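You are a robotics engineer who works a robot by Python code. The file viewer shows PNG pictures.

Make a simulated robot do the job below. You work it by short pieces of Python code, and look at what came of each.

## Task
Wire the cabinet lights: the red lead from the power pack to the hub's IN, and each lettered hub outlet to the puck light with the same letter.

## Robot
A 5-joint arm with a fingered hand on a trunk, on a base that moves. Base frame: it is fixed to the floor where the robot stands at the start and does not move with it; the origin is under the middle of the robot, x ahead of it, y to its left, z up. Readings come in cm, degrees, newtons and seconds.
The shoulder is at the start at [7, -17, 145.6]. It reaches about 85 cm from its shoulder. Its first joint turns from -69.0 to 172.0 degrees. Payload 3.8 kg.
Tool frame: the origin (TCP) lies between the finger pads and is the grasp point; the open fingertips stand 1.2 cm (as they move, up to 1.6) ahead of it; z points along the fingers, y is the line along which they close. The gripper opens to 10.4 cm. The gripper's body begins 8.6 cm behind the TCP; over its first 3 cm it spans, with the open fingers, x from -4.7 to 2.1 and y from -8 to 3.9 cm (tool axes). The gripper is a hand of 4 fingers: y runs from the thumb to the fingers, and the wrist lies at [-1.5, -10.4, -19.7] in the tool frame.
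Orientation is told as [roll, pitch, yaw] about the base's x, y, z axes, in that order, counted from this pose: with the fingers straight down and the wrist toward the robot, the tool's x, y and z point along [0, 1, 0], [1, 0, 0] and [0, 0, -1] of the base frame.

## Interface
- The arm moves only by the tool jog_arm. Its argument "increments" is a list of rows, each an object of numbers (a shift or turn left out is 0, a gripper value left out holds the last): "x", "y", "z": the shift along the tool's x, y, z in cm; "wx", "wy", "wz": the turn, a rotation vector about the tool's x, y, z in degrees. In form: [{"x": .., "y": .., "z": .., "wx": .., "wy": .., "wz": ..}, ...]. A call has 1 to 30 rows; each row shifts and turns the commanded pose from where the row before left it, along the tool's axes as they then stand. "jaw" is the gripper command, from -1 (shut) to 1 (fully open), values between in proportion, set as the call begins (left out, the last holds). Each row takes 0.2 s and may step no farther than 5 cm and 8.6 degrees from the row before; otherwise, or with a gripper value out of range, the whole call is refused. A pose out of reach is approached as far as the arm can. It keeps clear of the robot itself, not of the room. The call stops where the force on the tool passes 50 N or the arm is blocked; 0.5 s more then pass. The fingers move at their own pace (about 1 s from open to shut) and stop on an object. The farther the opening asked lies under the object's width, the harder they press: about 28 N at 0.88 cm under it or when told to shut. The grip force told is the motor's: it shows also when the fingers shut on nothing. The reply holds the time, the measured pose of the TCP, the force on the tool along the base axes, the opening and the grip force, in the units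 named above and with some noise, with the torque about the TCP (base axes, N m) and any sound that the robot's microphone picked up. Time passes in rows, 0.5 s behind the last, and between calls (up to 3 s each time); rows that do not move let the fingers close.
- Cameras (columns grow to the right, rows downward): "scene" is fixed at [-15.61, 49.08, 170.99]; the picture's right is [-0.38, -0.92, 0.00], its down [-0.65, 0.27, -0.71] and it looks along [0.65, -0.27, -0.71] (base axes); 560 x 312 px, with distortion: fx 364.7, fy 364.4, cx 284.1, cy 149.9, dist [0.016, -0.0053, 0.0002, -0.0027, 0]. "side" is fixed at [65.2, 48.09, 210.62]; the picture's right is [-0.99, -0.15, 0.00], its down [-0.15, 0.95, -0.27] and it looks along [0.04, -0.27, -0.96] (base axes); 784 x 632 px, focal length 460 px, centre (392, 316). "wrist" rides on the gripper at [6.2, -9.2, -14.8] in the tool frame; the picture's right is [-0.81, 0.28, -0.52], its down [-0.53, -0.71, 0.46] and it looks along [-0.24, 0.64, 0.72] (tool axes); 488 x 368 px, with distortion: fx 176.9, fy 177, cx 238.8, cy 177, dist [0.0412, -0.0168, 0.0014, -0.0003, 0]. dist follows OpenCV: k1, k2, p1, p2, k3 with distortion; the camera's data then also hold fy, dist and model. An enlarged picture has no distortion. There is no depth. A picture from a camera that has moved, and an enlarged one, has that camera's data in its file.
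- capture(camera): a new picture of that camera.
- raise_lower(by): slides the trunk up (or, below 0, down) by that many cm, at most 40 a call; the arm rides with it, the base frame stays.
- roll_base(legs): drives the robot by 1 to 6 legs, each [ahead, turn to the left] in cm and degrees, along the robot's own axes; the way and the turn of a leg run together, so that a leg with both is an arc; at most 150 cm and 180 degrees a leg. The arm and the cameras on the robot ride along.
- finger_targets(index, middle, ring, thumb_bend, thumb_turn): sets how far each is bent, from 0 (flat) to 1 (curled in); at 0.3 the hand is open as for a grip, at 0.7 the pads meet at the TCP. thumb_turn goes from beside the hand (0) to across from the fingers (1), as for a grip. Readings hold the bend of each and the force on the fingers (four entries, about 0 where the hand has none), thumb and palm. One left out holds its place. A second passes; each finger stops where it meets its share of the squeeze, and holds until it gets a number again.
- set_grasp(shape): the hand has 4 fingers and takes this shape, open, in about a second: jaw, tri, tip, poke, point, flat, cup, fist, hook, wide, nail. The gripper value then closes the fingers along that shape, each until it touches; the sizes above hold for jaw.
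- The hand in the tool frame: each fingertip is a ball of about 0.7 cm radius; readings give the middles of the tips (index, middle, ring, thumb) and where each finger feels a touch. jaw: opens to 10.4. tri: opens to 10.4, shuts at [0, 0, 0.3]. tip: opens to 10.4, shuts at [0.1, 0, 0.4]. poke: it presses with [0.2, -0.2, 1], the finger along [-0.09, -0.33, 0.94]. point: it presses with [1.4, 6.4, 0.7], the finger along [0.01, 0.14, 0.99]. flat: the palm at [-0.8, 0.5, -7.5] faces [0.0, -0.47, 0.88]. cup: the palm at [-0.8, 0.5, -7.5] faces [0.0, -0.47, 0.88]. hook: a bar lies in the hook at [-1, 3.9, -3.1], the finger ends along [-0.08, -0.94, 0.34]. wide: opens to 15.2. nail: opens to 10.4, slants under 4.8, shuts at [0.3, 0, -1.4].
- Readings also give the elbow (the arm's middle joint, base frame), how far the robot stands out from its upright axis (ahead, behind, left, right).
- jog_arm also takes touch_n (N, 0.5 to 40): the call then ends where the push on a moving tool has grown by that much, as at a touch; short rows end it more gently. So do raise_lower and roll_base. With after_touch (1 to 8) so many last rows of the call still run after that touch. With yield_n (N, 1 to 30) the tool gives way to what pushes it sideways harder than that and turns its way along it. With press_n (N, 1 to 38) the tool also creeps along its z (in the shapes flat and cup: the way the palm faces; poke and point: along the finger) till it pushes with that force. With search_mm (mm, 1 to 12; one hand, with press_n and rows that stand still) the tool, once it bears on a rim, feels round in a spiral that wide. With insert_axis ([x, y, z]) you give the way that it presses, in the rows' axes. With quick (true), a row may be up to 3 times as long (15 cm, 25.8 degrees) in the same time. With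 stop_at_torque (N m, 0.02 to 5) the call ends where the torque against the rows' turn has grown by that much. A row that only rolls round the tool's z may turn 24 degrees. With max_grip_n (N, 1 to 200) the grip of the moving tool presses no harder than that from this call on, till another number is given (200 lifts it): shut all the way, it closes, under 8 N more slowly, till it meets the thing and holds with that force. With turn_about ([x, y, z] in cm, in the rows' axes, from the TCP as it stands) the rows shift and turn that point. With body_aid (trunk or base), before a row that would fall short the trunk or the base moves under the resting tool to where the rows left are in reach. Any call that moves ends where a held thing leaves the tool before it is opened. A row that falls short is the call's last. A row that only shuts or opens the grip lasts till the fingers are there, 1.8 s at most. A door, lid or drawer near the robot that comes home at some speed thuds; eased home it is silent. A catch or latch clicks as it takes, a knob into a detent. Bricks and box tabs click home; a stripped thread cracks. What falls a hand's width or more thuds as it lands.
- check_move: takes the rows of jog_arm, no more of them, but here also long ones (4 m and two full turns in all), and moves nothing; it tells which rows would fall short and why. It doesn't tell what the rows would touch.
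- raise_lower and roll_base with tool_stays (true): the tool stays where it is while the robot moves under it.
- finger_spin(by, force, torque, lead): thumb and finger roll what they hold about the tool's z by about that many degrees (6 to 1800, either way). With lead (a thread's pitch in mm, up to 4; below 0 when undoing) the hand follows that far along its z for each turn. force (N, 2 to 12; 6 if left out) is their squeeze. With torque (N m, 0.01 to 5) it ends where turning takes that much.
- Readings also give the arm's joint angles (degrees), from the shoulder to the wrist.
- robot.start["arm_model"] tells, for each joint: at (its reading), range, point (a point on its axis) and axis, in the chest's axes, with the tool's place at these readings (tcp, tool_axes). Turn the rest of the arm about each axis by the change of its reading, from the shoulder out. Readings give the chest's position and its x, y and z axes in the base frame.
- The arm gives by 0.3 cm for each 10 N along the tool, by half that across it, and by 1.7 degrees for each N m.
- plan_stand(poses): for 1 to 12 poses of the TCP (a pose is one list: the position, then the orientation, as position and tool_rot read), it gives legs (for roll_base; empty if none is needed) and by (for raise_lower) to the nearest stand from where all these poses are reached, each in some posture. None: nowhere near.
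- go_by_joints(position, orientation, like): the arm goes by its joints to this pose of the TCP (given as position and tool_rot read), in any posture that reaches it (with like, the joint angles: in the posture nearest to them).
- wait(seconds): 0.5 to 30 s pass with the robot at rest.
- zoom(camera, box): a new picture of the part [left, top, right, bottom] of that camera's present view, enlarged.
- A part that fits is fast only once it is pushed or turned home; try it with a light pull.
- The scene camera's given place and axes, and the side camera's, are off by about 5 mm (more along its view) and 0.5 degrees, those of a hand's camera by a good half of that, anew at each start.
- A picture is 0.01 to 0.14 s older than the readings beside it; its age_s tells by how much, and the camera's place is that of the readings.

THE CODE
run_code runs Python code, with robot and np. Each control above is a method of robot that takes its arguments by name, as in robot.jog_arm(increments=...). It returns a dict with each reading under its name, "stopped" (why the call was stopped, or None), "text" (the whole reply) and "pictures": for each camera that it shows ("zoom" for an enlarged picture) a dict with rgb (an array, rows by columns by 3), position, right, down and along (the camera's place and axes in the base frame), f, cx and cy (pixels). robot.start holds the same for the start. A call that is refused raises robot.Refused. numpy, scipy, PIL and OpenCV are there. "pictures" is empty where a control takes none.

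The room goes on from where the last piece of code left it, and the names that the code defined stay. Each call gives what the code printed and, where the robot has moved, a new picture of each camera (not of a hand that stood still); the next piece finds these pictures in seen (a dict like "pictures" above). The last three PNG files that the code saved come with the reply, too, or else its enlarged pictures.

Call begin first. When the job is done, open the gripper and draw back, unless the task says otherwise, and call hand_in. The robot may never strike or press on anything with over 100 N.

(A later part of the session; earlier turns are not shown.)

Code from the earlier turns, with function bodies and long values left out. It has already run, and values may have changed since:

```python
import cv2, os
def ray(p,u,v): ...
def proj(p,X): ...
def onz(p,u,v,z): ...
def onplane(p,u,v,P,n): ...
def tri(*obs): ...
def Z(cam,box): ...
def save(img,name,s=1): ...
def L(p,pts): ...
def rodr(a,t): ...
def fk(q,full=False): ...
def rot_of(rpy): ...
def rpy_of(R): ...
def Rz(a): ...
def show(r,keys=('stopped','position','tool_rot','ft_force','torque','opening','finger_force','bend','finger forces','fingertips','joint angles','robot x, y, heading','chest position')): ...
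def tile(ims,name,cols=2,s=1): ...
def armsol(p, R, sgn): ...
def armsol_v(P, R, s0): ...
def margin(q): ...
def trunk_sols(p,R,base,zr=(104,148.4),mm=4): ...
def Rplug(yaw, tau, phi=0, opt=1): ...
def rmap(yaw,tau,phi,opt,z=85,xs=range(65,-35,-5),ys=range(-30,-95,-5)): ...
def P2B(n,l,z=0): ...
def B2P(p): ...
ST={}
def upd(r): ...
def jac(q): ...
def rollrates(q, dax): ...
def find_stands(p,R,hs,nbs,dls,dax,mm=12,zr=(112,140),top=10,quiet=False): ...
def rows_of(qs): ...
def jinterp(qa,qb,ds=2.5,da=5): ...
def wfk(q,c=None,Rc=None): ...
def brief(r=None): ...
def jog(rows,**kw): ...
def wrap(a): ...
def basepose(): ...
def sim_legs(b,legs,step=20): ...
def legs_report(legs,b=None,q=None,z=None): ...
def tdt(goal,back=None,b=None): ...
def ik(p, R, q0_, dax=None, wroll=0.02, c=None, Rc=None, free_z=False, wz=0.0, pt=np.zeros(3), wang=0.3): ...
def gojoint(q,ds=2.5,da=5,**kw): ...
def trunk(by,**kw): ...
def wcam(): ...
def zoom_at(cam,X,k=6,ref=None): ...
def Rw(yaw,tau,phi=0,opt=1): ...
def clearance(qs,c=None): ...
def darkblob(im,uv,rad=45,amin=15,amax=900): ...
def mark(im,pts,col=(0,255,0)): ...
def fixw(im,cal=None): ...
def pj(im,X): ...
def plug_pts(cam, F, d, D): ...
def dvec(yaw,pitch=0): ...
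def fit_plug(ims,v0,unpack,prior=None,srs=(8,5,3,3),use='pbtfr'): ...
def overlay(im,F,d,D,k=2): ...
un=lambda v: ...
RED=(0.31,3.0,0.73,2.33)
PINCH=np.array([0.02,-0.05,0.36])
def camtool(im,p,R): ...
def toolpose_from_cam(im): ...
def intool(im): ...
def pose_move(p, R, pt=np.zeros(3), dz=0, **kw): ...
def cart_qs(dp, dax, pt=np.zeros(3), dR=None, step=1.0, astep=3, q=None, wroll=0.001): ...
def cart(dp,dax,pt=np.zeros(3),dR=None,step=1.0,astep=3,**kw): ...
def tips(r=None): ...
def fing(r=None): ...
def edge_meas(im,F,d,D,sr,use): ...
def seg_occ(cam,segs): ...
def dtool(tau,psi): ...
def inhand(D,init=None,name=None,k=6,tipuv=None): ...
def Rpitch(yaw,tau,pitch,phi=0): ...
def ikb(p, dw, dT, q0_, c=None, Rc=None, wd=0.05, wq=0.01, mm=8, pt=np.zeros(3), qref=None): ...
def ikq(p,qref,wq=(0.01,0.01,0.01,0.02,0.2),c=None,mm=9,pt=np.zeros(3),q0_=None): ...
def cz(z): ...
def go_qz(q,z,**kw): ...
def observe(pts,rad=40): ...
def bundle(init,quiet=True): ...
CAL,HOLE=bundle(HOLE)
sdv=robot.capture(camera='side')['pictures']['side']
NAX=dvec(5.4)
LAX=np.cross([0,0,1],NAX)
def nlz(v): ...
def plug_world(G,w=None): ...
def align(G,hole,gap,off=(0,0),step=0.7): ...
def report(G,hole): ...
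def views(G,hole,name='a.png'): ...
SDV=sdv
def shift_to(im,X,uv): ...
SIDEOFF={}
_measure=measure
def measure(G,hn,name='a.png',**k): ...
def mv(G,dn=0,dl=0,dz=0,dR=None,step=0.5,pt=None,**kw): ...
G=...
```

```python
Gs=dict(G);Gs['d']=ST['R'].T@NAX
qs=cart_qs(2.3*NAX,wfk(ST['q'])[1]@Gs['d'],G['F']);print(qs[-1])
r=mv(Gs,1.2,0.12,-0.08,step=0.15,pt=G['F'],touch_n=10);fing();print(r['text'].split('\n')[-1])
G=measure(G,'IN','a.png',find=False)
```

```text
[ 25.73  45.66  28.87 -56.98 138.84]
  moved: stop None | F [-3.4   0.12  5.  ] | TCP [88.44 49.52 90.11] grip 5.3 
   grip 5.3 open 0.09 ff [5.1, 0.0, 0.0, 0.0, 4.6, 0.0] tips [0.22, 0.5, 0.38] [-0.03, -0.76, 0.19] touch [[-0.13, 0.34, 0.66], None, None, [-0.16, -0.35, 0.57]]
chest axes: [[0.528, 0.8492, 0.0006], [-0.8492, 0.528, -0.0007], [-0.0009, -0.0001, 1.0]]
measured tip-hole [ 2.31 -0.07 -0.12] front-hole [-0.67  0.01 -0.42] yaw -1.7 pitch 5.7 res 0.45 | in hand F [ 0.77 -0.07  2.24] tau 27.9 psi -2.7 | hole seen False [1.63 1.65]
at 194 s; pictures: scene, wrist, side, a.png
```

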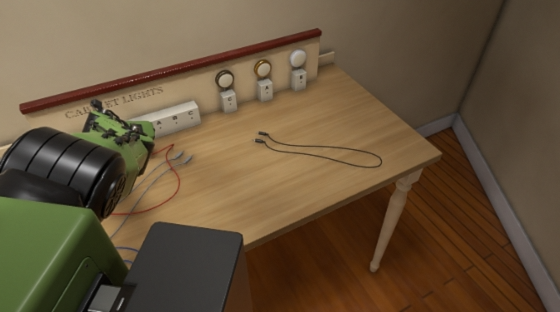

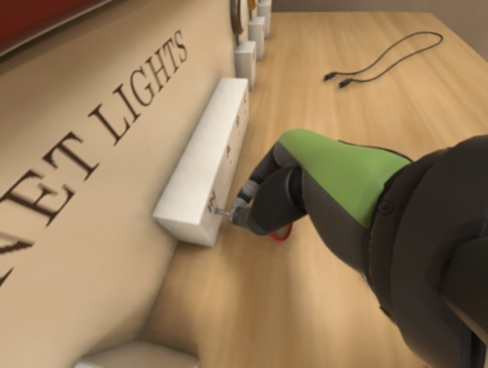

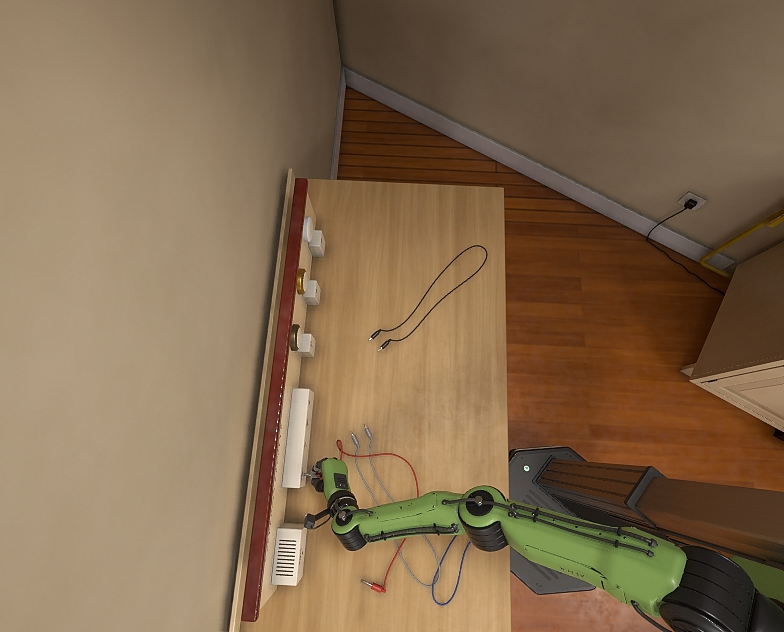

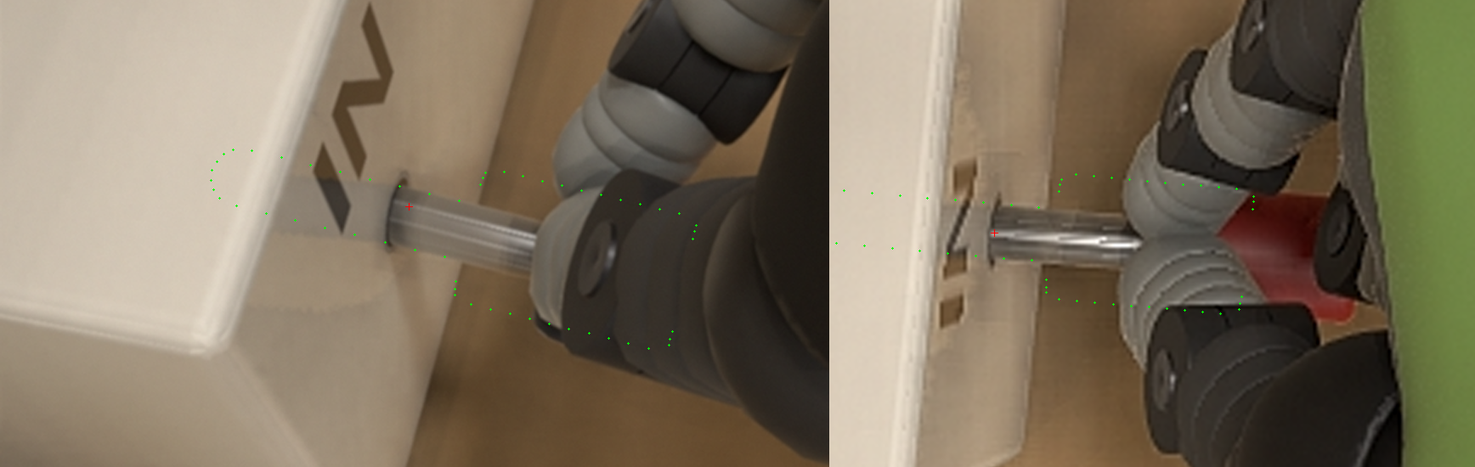

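```python
r=jog([{}]*5,jaw=-0.45);brief();fing()
w=wcam();a=fixw(zoom_at('wrist',HOLE['IN']-2.5*NAX,5,w));s=zoom_at('side',HOLE['IN']-2.5*NAX,6,SDV)
save(a,'a.png',2);save(s['rgb'][216:416,272:532],'b.png',4)
```

```text
stop: None | P [89.26 48.63 89.99] | q [ 21.   45.6  36.3 -61.8 141. ] | F [-0.4, -0.3, -0.5] T [0.02, 0.02, -0.01] | open 2.82 grip 0.0 | base [  8.03  63.79 138.96] 52.1
   grip 0.0 open 2.82 ff [0.1, 0.0, 0.0, 0.0, 0.1, 0.0] tips [-0.06, 2.12, 0.42] [0.01, -2.21, 0.35] touch None
at 197 s; pictures: scene, wrist, side, a.png, b.png
```

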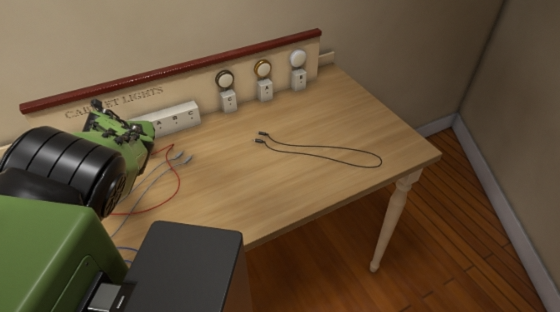

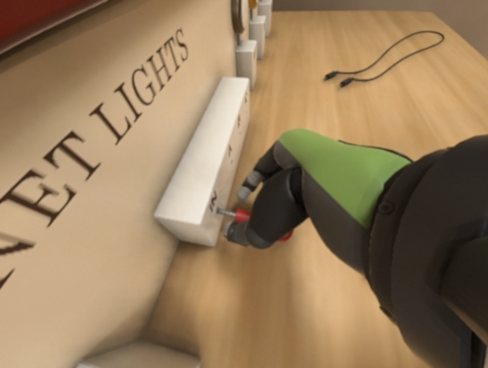

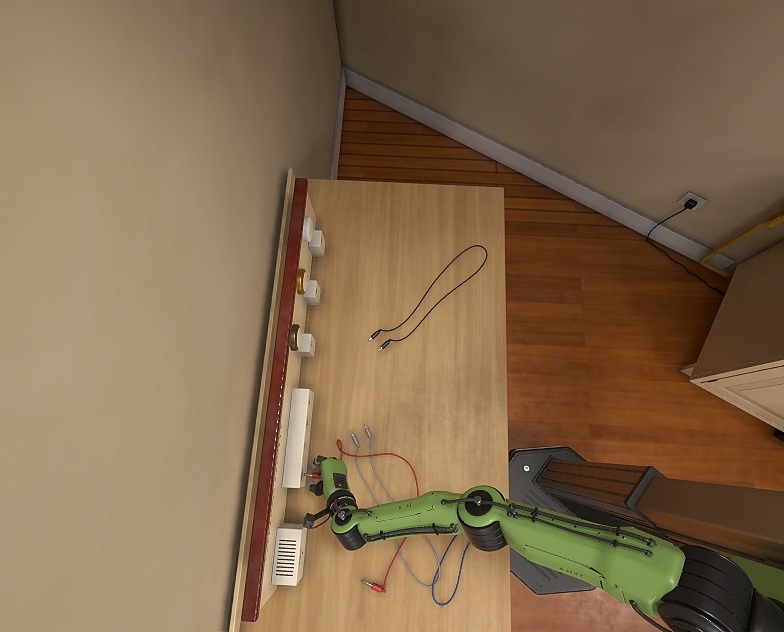

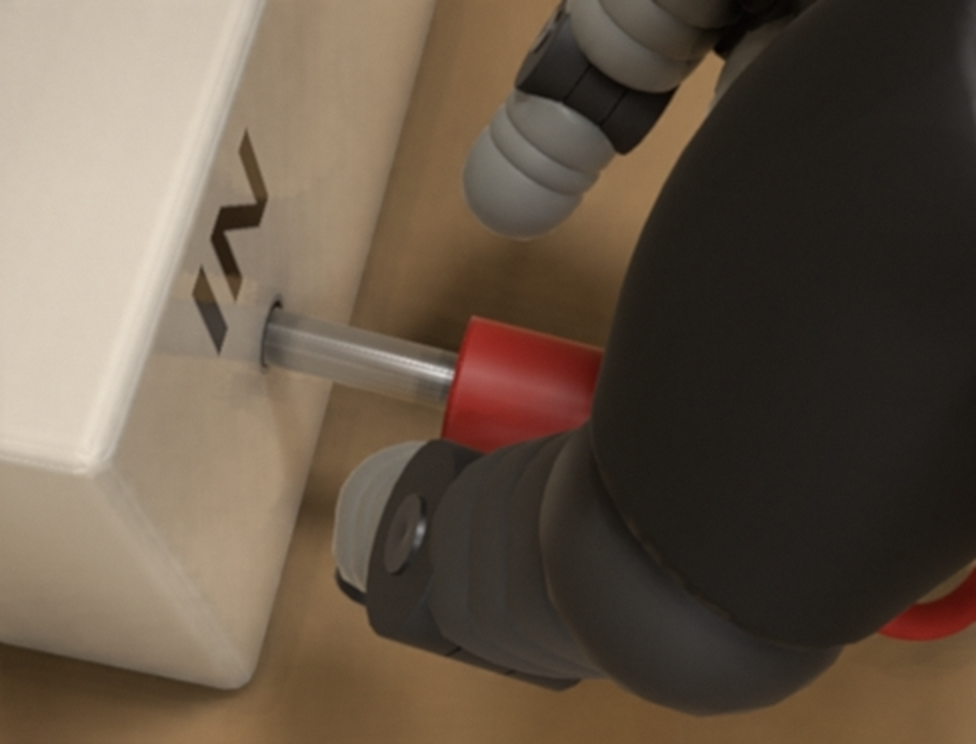

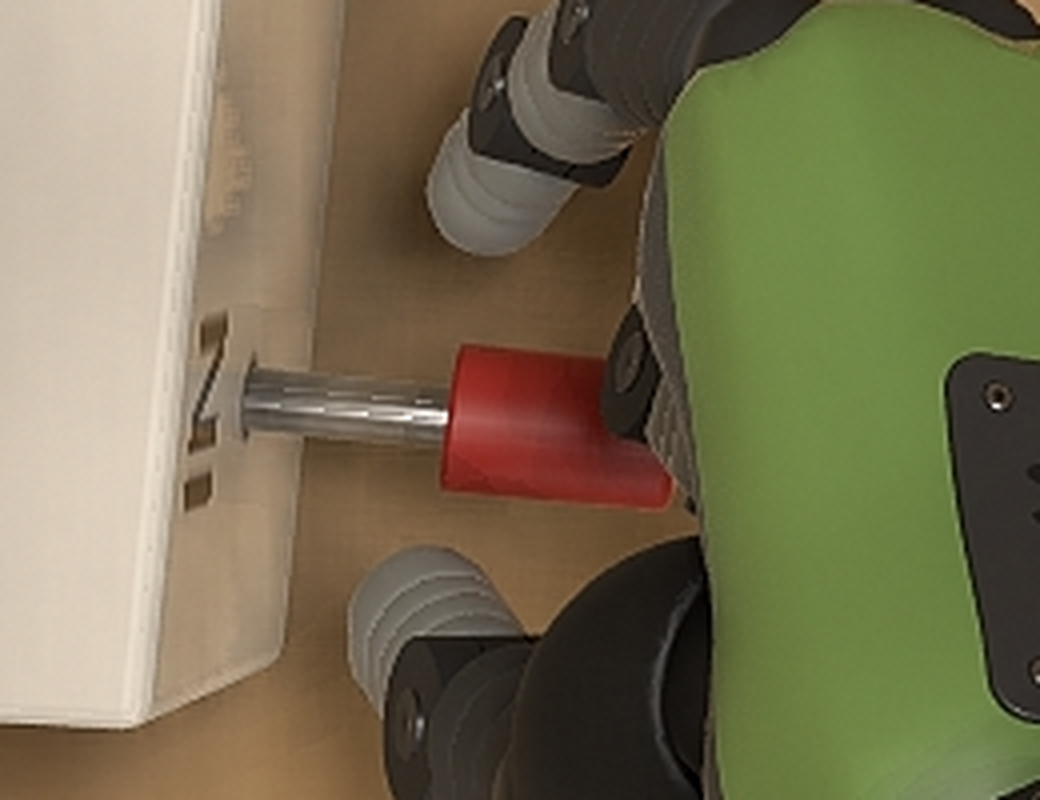

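```python
def seated(hn,D,exp0,name='a.png',side=True,pitch0=3,yaw0=0):
    # fit a plug whose pin passes through the hole: exposed length, yaw, pitch
    hole=HOLE[hn];w=wcam();p,R=toolpose_from_cam(w);W=lambda x:p+R@x
    r=ST['r'];ti,tt=np.array(r['fingertips'][0]),np.array(r['fingertips'][3])
    im=fixw(zoom_at('wrist',hole-(exp0+0.5)*NAX,6,w))
    oc=seg_occ(im['position'],[(W(tt),W(tt+np.array([0,-1.3,-1.5])),1.0),(W(tt+np.array([0,-1.3,-1.5])),W(np.array([0,-3.5,-5.])),1.5),(W(np.array([0,-3.5,-5.])),W(np.array([0,-3.5,-9.])),2.0)])
    im['occ']=lambda P:oc(P) or (P-hole)@NAX>-0.05;ims=[im]
    if side:
        s=dict(zoom_at('side',hole-1.5*NAX,6,SDV));o=SIDEOFF.get(hn,(1.6,1.6));s['cx']+=o[0];s['cy']+=o[1]
        oc2=seg_occ(s['position'],[(W(tt),W(tt+np.array([0,-1.3,-1.5])),0.9),(W(ti),W(ti+np.array([0,1,-1.5])),0.8),(W(np.array([0,0,-4.])),W(np.array([0,0,-9.])),1.5)])
        s['occ']=lambda P:oc2(P) or (P-hole)@NAX>-0.05;ims.append(s)
    def un(v):
        d=dvec(5.4+v[1],v[2]);return hole+v[3]*LAX+[0,0,v[4]]-v[0]*d,d,D
    v,e=fit_plug(ims,[exp0,yaw0,pitch0,0,0],un,lambda v:[v[1]/4,v[2]/5,v[3]/0.05,v[4]/0.05],srs=(10,6,4,3,2.5))
    F,d,_=un(v);print('exposed %.2f yaw %.1f pitch %.1f'%tuple(v[:3]),'off',v[3:],'res %.2f'%e)
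    os_=[]
    for k,i in enumerate(ims):
        kk=2 if k==0 else 4;o=overlay(i,F,d,D,kk)
        os_.append(o[100:650] if k==0 else o[316*4-275:316*4+275,392*4-330:392*4+430])
    if name: save(np.concatenate(os_,1),name,0.85)
    return F,d,v[0]
def pinch_world():
    p,R=toolpose_from_cam(wcam());return p+R@PINCH
def pinch_to(X,n=2):
    for k in range(n):
        e=X-pinch_world()
        if np.linalg.norm(e)<0.07: break
        cart(e,NAX,pt=PINCH,step=0.6)
    print('pinch error',nlz(pinch_world()-X))
F,d,ex=seated('IN',RED,2.05,pitch0=6)
X=F-1.35*d+[0,0,0.0]
pinch_to(X);brief()
F,d,ex=seated('IN',RED,2.05,'b.png',pitch0=6)
```

```text
exposed 2.15 yaw -0.3 pitch -5.0 off [ 0.05 -0.55] res 0.31
pinch error [ 0.11 -0.1  -0.07]
stop: None | P [88.01 48.78 89.17] | q [ 17.9  45.   40.  -63.9 142.8] | F [-0.6, -0.1, -0.4] T [-0.02, -0.01, 0.0] | open 2.82 grip 0.1 | base [  8.03  63.79 138.96] 52.1
exposed 2.01 yaw -1.8 pitch 6.9 off [ 0.01 -0.13] res 0.25
at 199 s; pictures: scene, wrist, side, a.png, b.png
```

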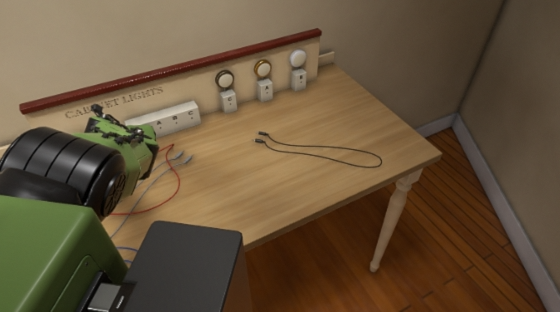

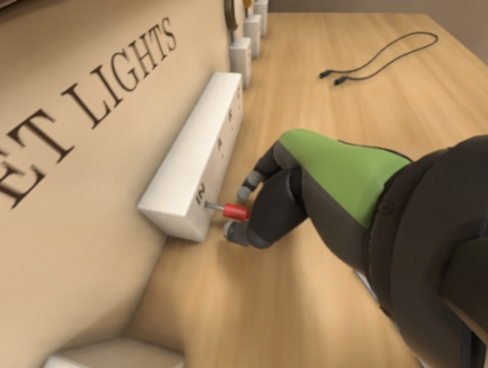

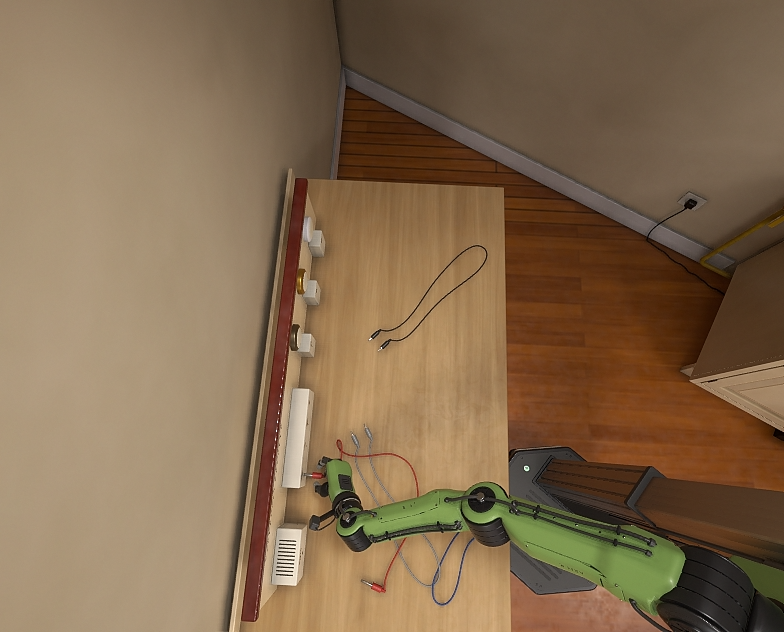

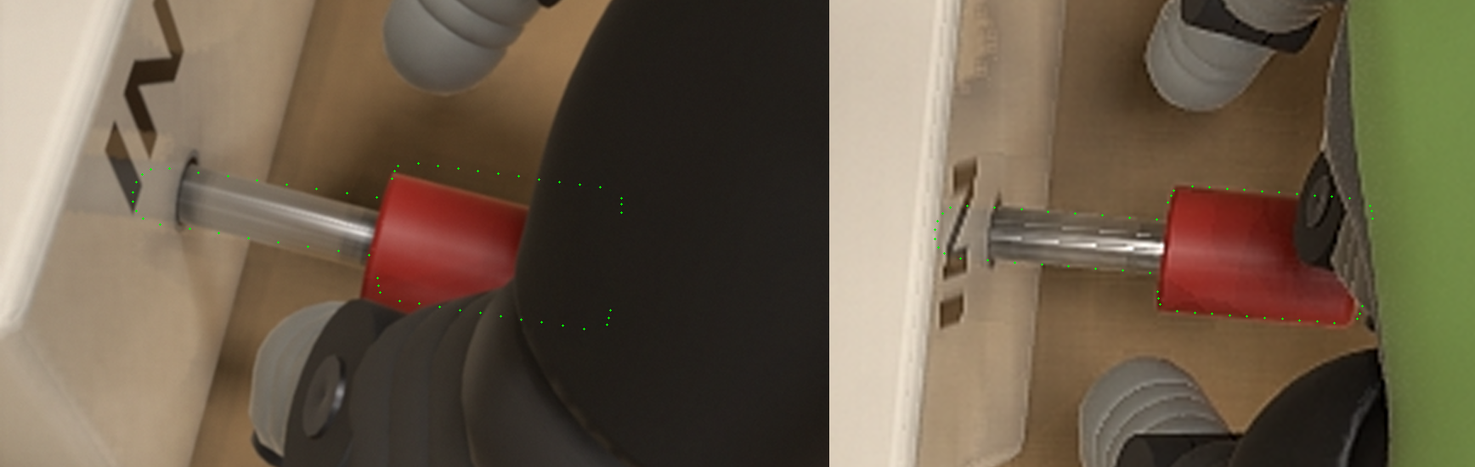

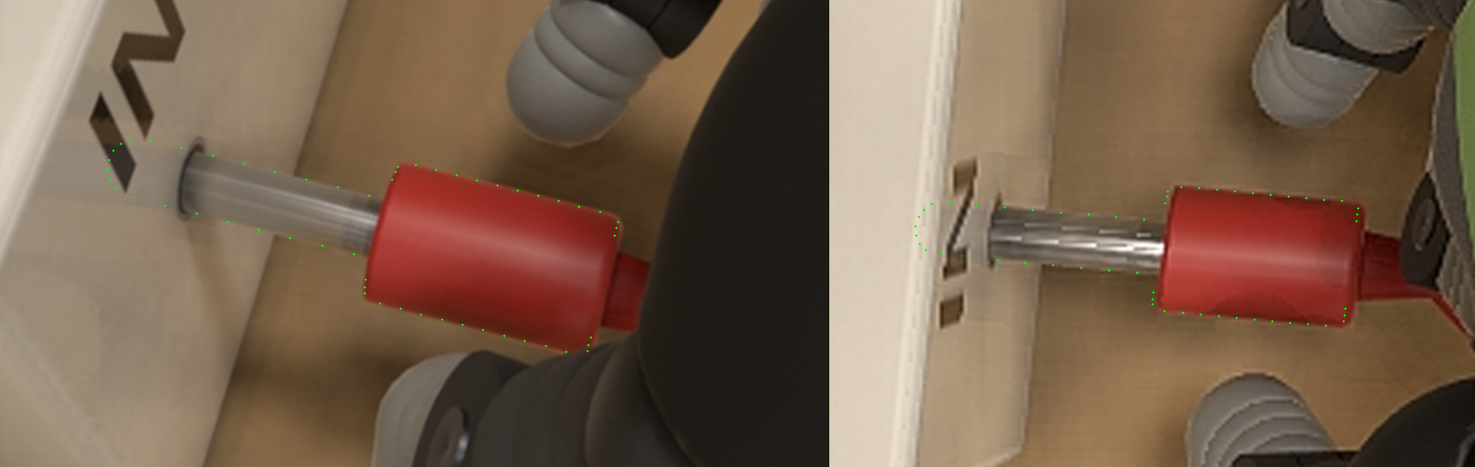

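```python
X=F-1.35*d;print(nlz(X-HOLE['IN']))
pinch_to(X+[0,0,-0.03])
r=jog([{}]*8,jaw=-1,max_grip_n=200);brief();fing()
p,R=toolpose_from_cam(wcam());G=dict(G);G.update(F=R.T@(F-p),d=R.T@d);G['tip']=G['F']+3*G['d']
G=measure(G,'IN','a.png',find=False)
```

```text
[-3.33  0.12 -0.54]
pinch error [ 0.06 -0.08 -0.1 ]
stop: None | P [88.11 48.77 88.68] | q [ 19.2  44.7  37.6 -62.3 142.3] | F [0.4, -0.2, -0.1] T [0.0, 0.02, -0.03] | open 1.0 grip 12.4 | base [  8.04  63.79 138.96] 52.1
   grip 12.4 open 1.0 ff [10.7, 0.0, 0.0, 0.0, 10.6, 0.0] tips [0.07, 0.93, 0.27] [-0.03, -1.23, 0.17] touch [[0.18, 0.63, 0.22], None, None, [0.17, -0.79, 0.09]]
measured tip-hole [ 0.89 -0.02  0.34] front-hole [-2.01  0.01 -0.44] yaw -0.6 pitch 14.8 res 0.32 | in hand F [ 1.19 -0.16  0.87] tau 18.3 psi -5.0 | hole seen False [1.63 1.65]
at 202 s; pictures: scene, wrist, side, a.png
```

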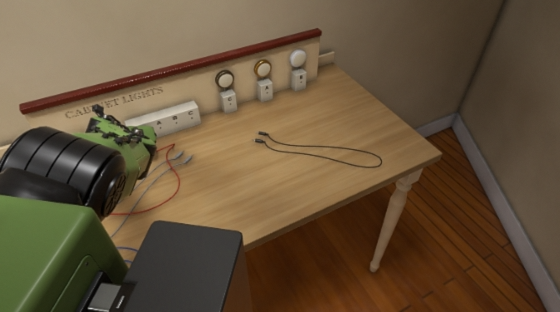

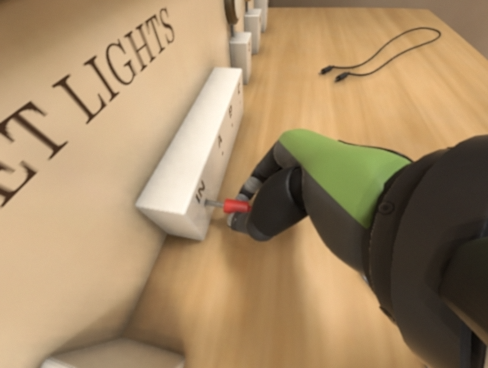

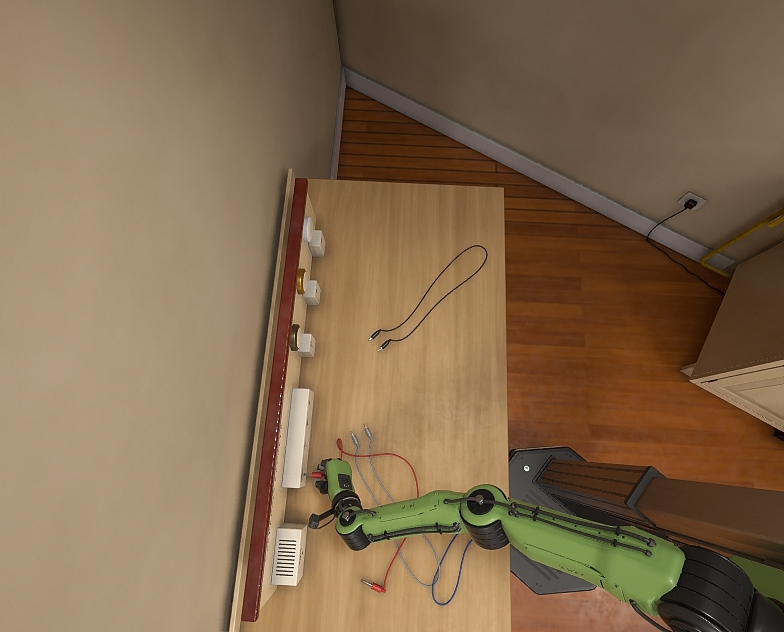

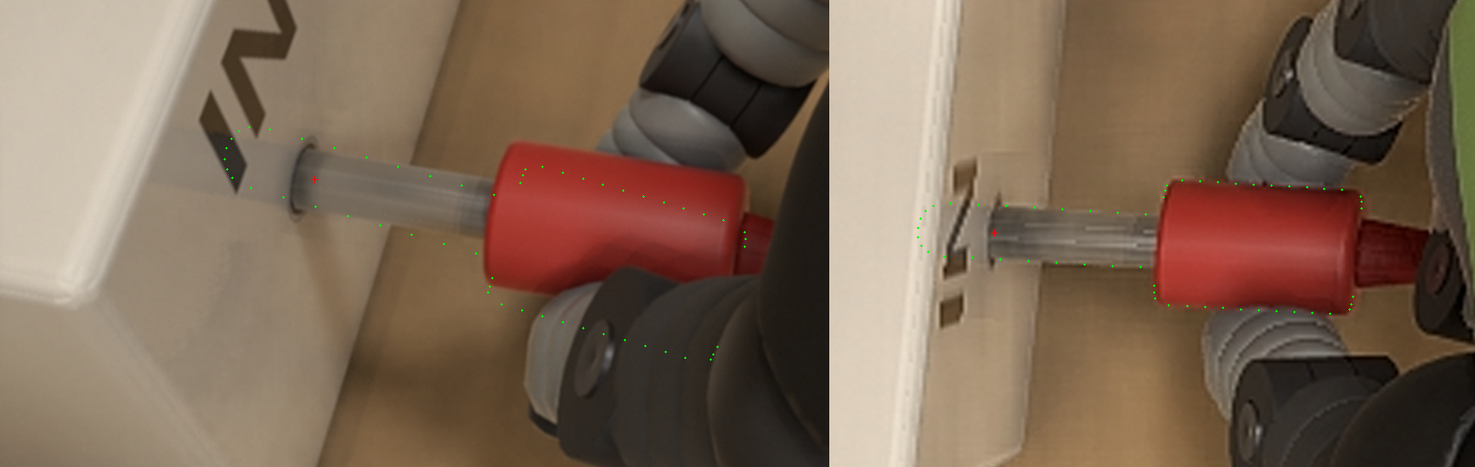

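```python
F,d,ex=seated('IN',RED,2.0,'a.png',pitch0=0)
p,R=toolpose_from_cam(wcam());G.update(F=R.T@(F-p),d=R.T@d);G['tip']=G['F']+3*G['d'];print(G['F'],G['d'])
Gs=dict(G);Gs['d']=ST['R'].T@NAX
r=mv(Gs,1.0,0,0,step=0.12,pt=G['F'],touch_n=12);fing();print(r['text'].split('\n')[-1])
F,d,ex=seated('IN',RED,1.2,'b.png',pitch0=0)
```

```text
exposed 2.01 yaw 0.3 pitch -0.3 off [-0.01 -0.02] res 0.25
[ 1.42 -0.2   0.52] [ 0.83 -0.07  0.55]
  moved: stop None | F [-8.34 -0.02  0.5 ] | TCP [88.27 49.78 88.53] grip 27.6 
   grip 27.6 open 0.72 ff [23.3, 0.1, 0.1, 0.0, 23.3, 0.0] tips [0.09, 0.82, 0.26] [-0.1, -0.88, 0.02] touch [[0.15, 0.67, 0.01], None, None, [0.12, -0.65, -0.16]]
chest axes: [[0.5279, 0.8493, 0.0003], [-0.8493, 0.5279, -0.0006], [-0.0006, 0.0, 1.0]]
exposed 1.42 yaw 1.0 pitch -2.8 off [-0.02 -0.25] res 0.28
at 205 s; pictures: scene, wrist, side, a.png, b.png
```

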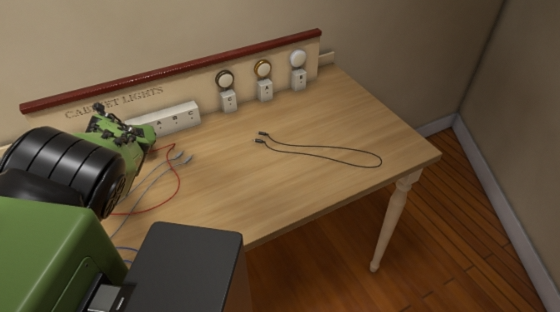

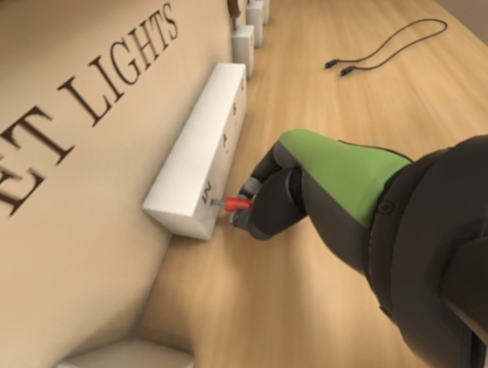

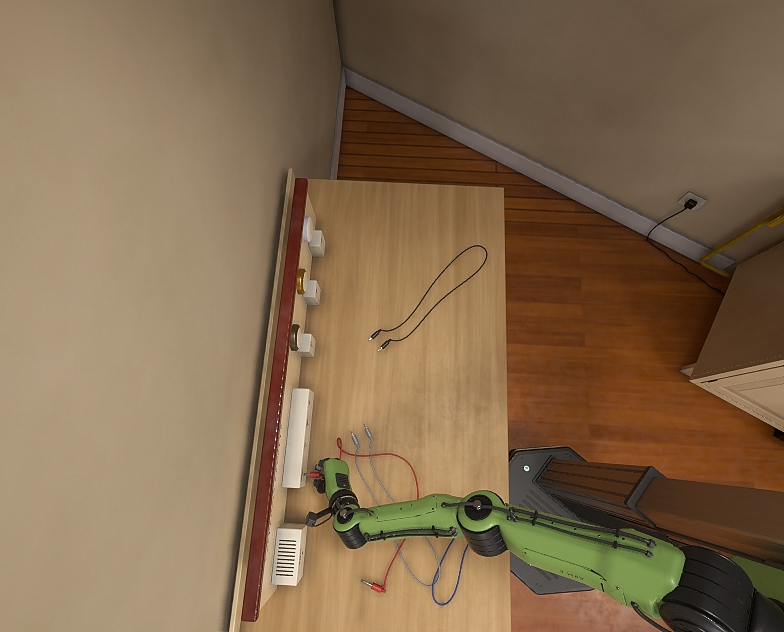

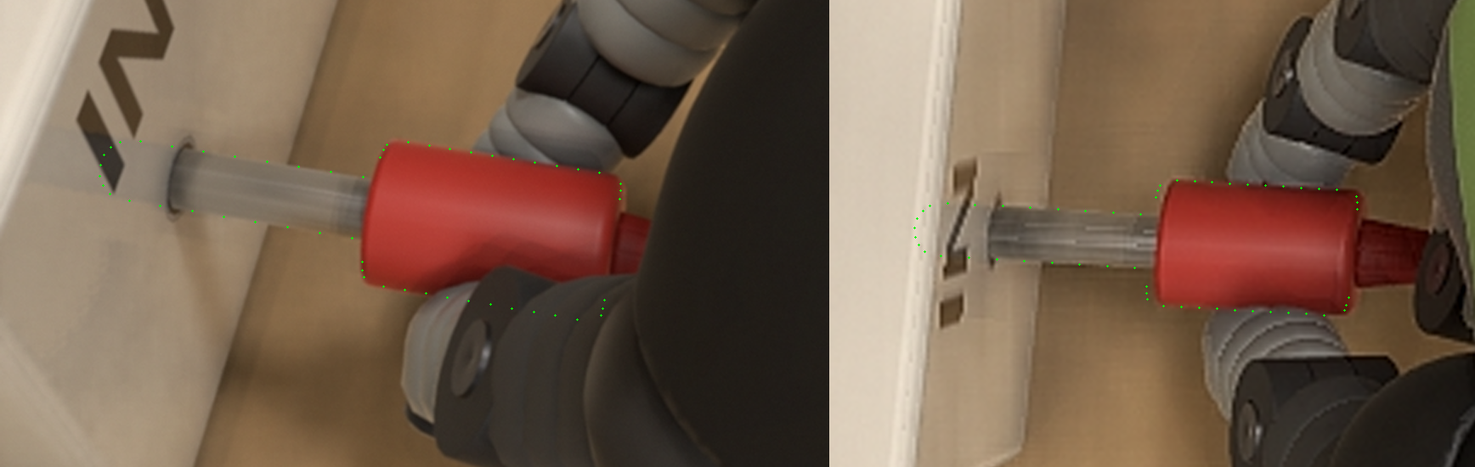

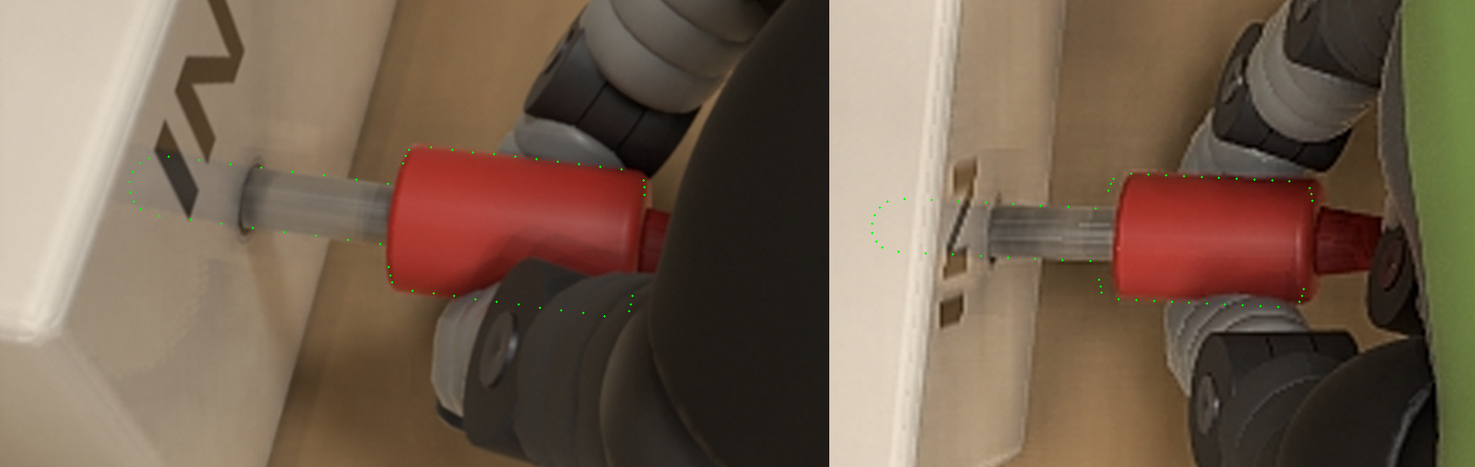

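```python
Gs['d']=ST['R'].T@NAX
qs=cart_qs(1.9*NAX,wfk(ST['q'])[1]@Gs['d'],G['F'],step=0.4);print(np.array(qs))
r=mv(Gs,1.0,0.03,-0.05,step=0.12,pt=G['F'],touch_n=10);fing();print(r['text'].split('\n')[-1])
F,d,ex=seated('IN',RED,0.5,'b.png',pitch0=0)
```

```text
Traceback (most recent call last):
  File "code55", line 3, in <module>
    qs=cart_qs(1.9*NAX,wfk(ST['q'])[1]@Gs['d'],G['F'],step=0.4);print(np.array(qs))
  File "code25", line 12, in cart_qs
    if e>0.05 or margin(qk)<1: raise RuntimeError(f'no ik at step {k}/{n}: err {e:.2f} q {qk}')
                               ^^^^^^^^^^^^^^^^^^^^^^^^^^^^^^^^^^^^^^^^^^^^^^^^^^^^^^^^^^^^^^^^
RuntimeError: no ik at step 5/5: err 0.16 q [ 37.6   45.04   8.5  -43.55 133.96]
at 205 s; pictures: none, as the robot has not moved
```

```python
r=jog([{}]*5,jaw=-0.45);brief()
cart(-5*NAX+[0,0,5]-3*LAX,NAX,pt=PINCH,step=1.0);brief()
r=upd(robot.roll_base(legs=[[5,0]]));brief()
X=HOLE['IN']-(1.42+1.4)*NAX
v,e=ik(X,Rplug(5.4,36),ST['q'],free_z=True,pt=PINCH);print(v,e,ST['c'][2]+v[5])
```

```text
stop: None | P [88.6  48.94 88.42] | q [ 22.4  44.5  32.4 -58.9 141.2] | F [0.1, -0.2, 1.0] T [0.0, -0.04, 0.0] | open 2.91 grip 0.0 | base [  8.    63.72 138.94] 52.1
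stop: None | P [84.07 45.96 93.63] | q [  2.1  50.   64.2 -82.5 147.8] | F [0.3, -0.5, 0.6] T [-0.01, -0.04, -0.01] | open 2.91 grip 0.2 | base [  8.    63.72 138.94] 52.1
stop: None | P [87.21 50.18 93.5 ] | q [  2.1  50.   64.2 -82.5 147.7] | F [1.1, 0.7, -0.8] T [-0.01, 0.02, -0.02] | open 2.91 grip 0.0 | base [ 11.22  68.07 138.95] 52.2
[  1.83  49.07  55.8  -68.2  148.81  -0.92] 3.197442310920451e-13 138.0343887652495
at 211 s; pictures: scene, wrist, side
```

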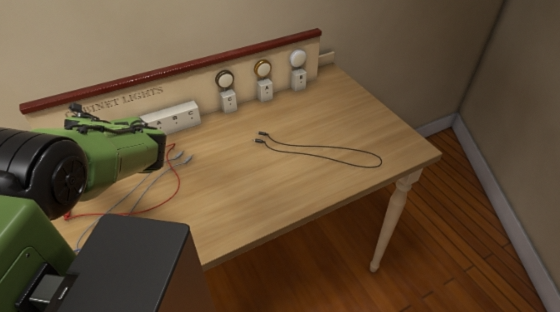

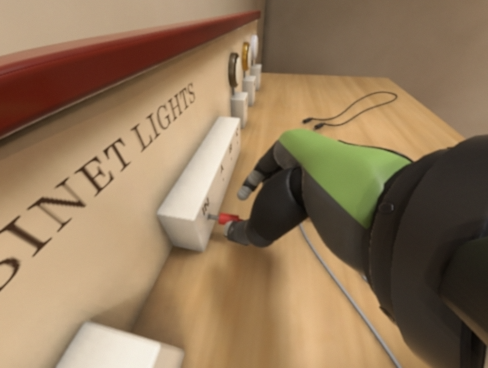

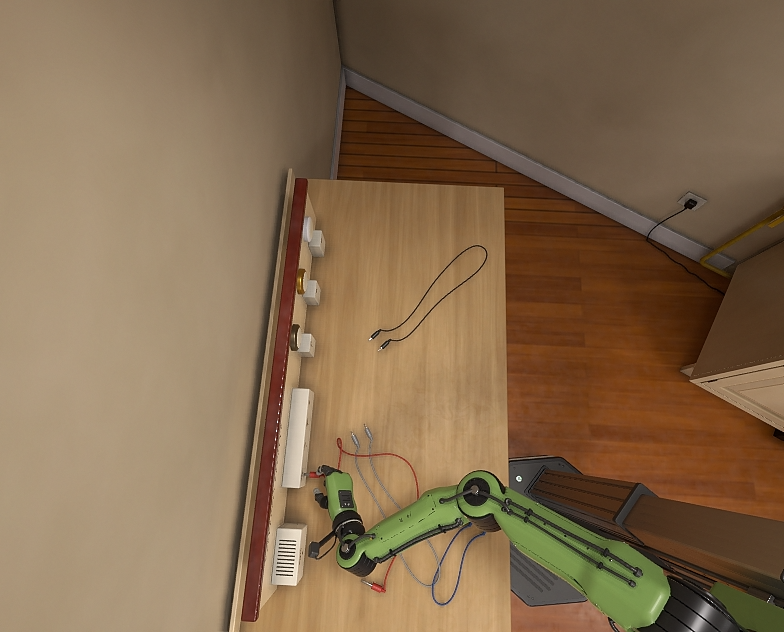

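```python
def goto_pose(X,R,above=3.0,pt=PINCH,ds=1.5,q0_=None,low=None):
    v,e=ik(X,R,ST['q'] if q0_ is None else q0_,free_z=True,pt=pt);assert e<0.02 and margin(v[:5])>3,(v,e)
    zf=ST['c'][2]+v[5];assert zf+above<148.6,zf
    qs=jinterp(ST['q'],v[:5]);zgo=max(ST['c'][2],zf+above)
    cl=clearance(qs,cz(zgo))
    if low is not None and cl[1]<low: zgo=min(148.5,zgo+low-cl[1]);cl=clearance(qs,cz(zgo))
    print('plan q',v[:5].round(1),'trunk',round(zf,1),'via',round(zgo,1),'clearance',cl);assert cl[0]<94.5 and cl[1]>86.5,cl
    if zgo-ST['c'][2]>0.2: trunk(zgo-ST['c'][2])
    r=gojoint(v[:5],ds=ds,da=4);assert not r['stopped'],r['stopped']
    if ST['c'][2]-(zf+above)>0.2: r=trunk(zf+above-ST['c'][2],touch_n=4)
    brief();return zf
X=HOLE['IN']-(1.42+1.4)*NAX+[0,0,-0.45]
goto_pose(X,Rplug(5.4,36),above=3.5)
pinch_to(X+[0,0,3.5])
r=trunk(-3.5,touch_n=3);brief()
pinch_to(X)
F,d,ex=seated('IN',RED,1.42,'a.png',pitch0=0)
```

```text
plan q [  1.8  49.1  55.8 -68.2 148.8] trunk 137.6 via 141.1 clearance [ 93.59  91.46 107.49]
stop: None | P [88.4  48.3  92.32] | q [  1.6  49.1  55.5 -67.7 148.8] | F [0.0, 0.6, -0.4] T [0.03, -0.01, -0.01] | open 2.91 grip 0.1 | base [ 11.11  67.63 140.99] 52.2
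pinch error [0.17 0.03 0.03]
stop: None | P [88.54 48.74 88.97] | q [  1.7  48.9  56.  -68.  149.1] | F [0.3, -0.2, 0.4] T [0.01, 0.01, 0.01] | open 2.91 grip 0.0 | base [ 11.02  67.71 137.57] 52.2
pinch error [ 0.02  0.02 -0.14]
exposed 1.37 yaw 1.0 pitch -0.3 off [-0.   -0.44] res 0.27
at 217 s; pictures: scene, wrist, side, a.png
```

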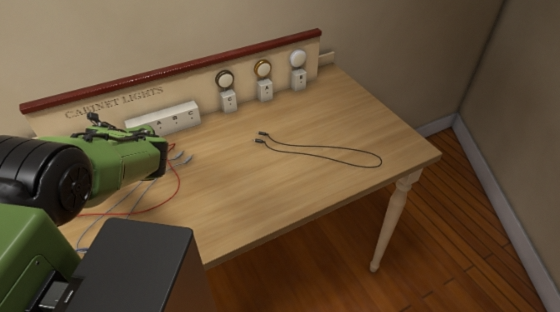

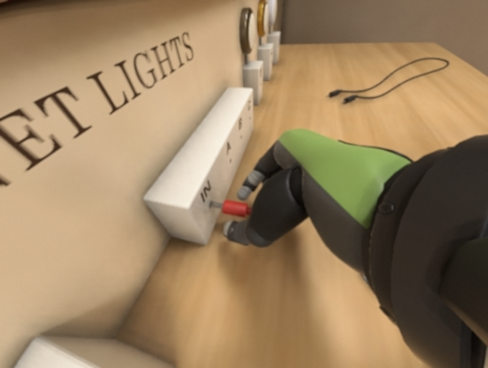

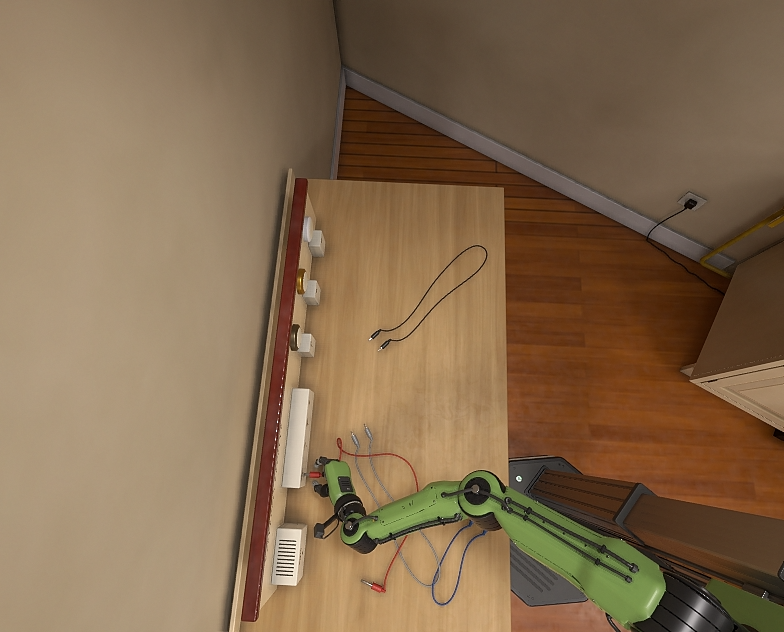

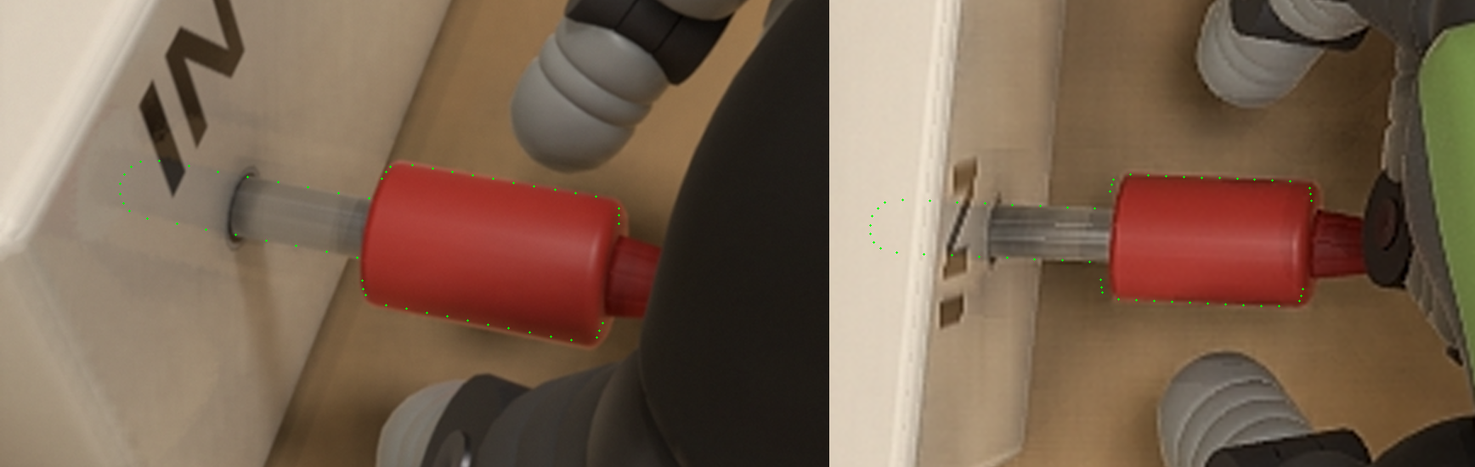

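```python
r=jog([{}]*10,jaw=-1,max_grip_n=200);brief();fing()
Gs['d']=ST['R'].T@NAX
r=mv(Gs,1.2,0,0,step=0.12,pt=PINCH,touch_n=14);fing();print(r['text'].split('\n')[-1])
F,d,ex=seated('IN',RED,0.5,'a.png',pitch0=0)
```

```text
stop: None | P [88.49 48.7  88.68] | q [  1.9  48.8  55.4 -67.5 149. ] | F [0.9, 2.8, 0.2] T [0.0, 0.03, -0.05] | open 0.76 grip 28.4 | base [ 11.14  67.76 137.76] 52.2
   grip 28.4 open 0.76 ff [23.1, 0.0, 0.0, 0.0, 24.8, 0.0] tips [0.03, 0.81, 0.31] [-0.01, -1.03, 0.11] touch [[0.16, 0.57, 0.09], None, None, [0.14, -0.57, 0.03]]
  moved: stop stopped in row 10: the force on the tool changed by as much as was asked; the commanded pose now lies on the row's line, as far along as the tool got | F [-5.06  2.79 -0.3 ] | TCP [88.04 49.52 88.52] grip 27.7 
   grip 27.7 open 0.75 ff [21.1, 0.0, 0.1, 0.0, 24.6, 0.0] tips [0.03, 0.81, 0.31] [-0.01, -1.03, 0.11] touch [[0.12, 0.64, 0.1], None, None, [0.04, -0.65, -0.07]]
stopped in row 10: the force on the tool changed by as much as was asked; the commanded pose now lies on the row's line, as far along as the tool got
exposed 0.63 yaw 3.3 pitch -0.4 off [-0.02 -0.28] res 0.26
at 223 s; pictures: scene, wrist, side, a.png
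```

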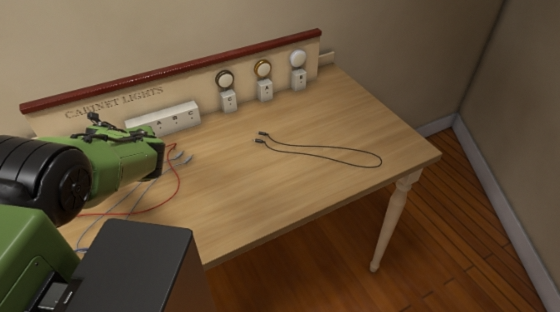

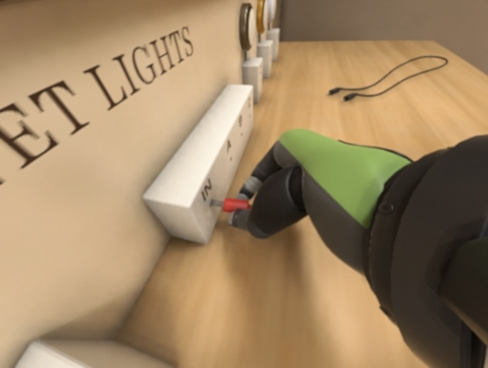

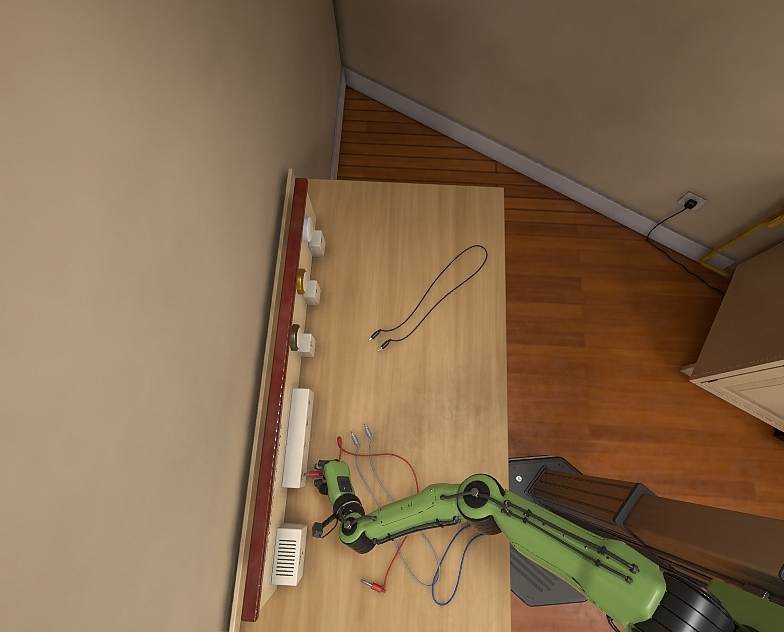

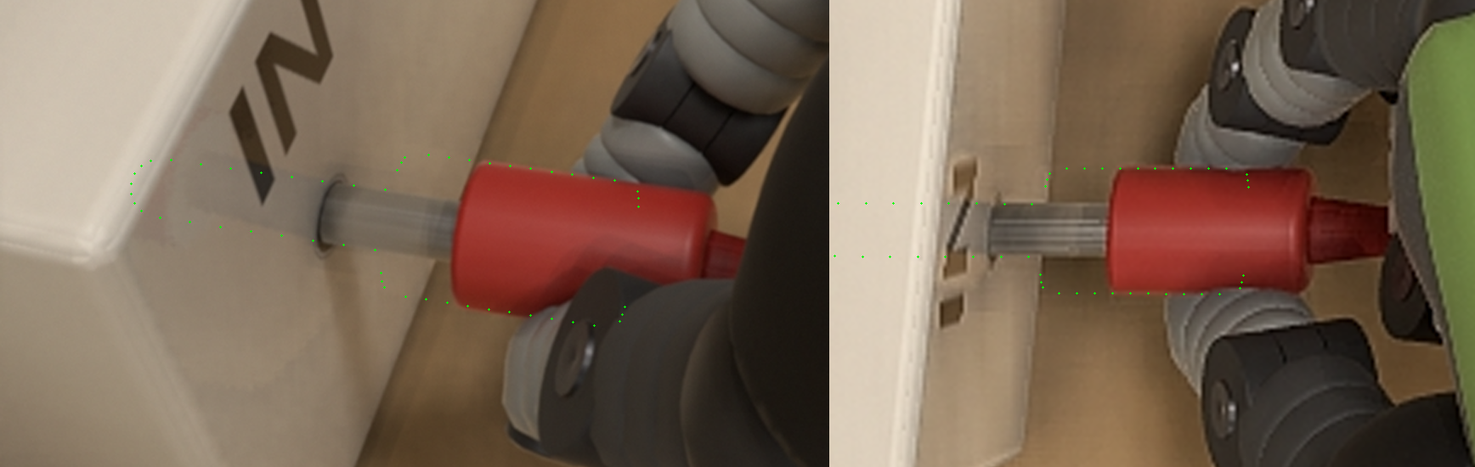

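```python
def meanF():
    r=jog([{}]*4);return nlz(np.array(r['mean force'])),nlz(np.array(r['torque']))
print(meanF())
r=mv(Gs,0,0.2,0.0,pt=PINCH,dR=[0,0,-1.5]);print(meanF())
F,d,ex=seated('IN',RED,1.35,'a.png',pitch0=0)
```

```text
(array([-5.15,  2.38, -0.16]), array([-0.  , -0.01,  0.04]))
  moved: stop None | F [-3.36  1.62  0.2 ] | TCP [88.13 49.69 88.37] grip 28.0 
(array([-2.92,  2.95, -0.18]), array([-0.02, -0.01,  0.06]))
exposed 1.38 yaw 1.5 pitch -3.4 off [-0.02 -0.24] res 0.28
at 226 s; pictures: scene, wrist, side, a.png
```

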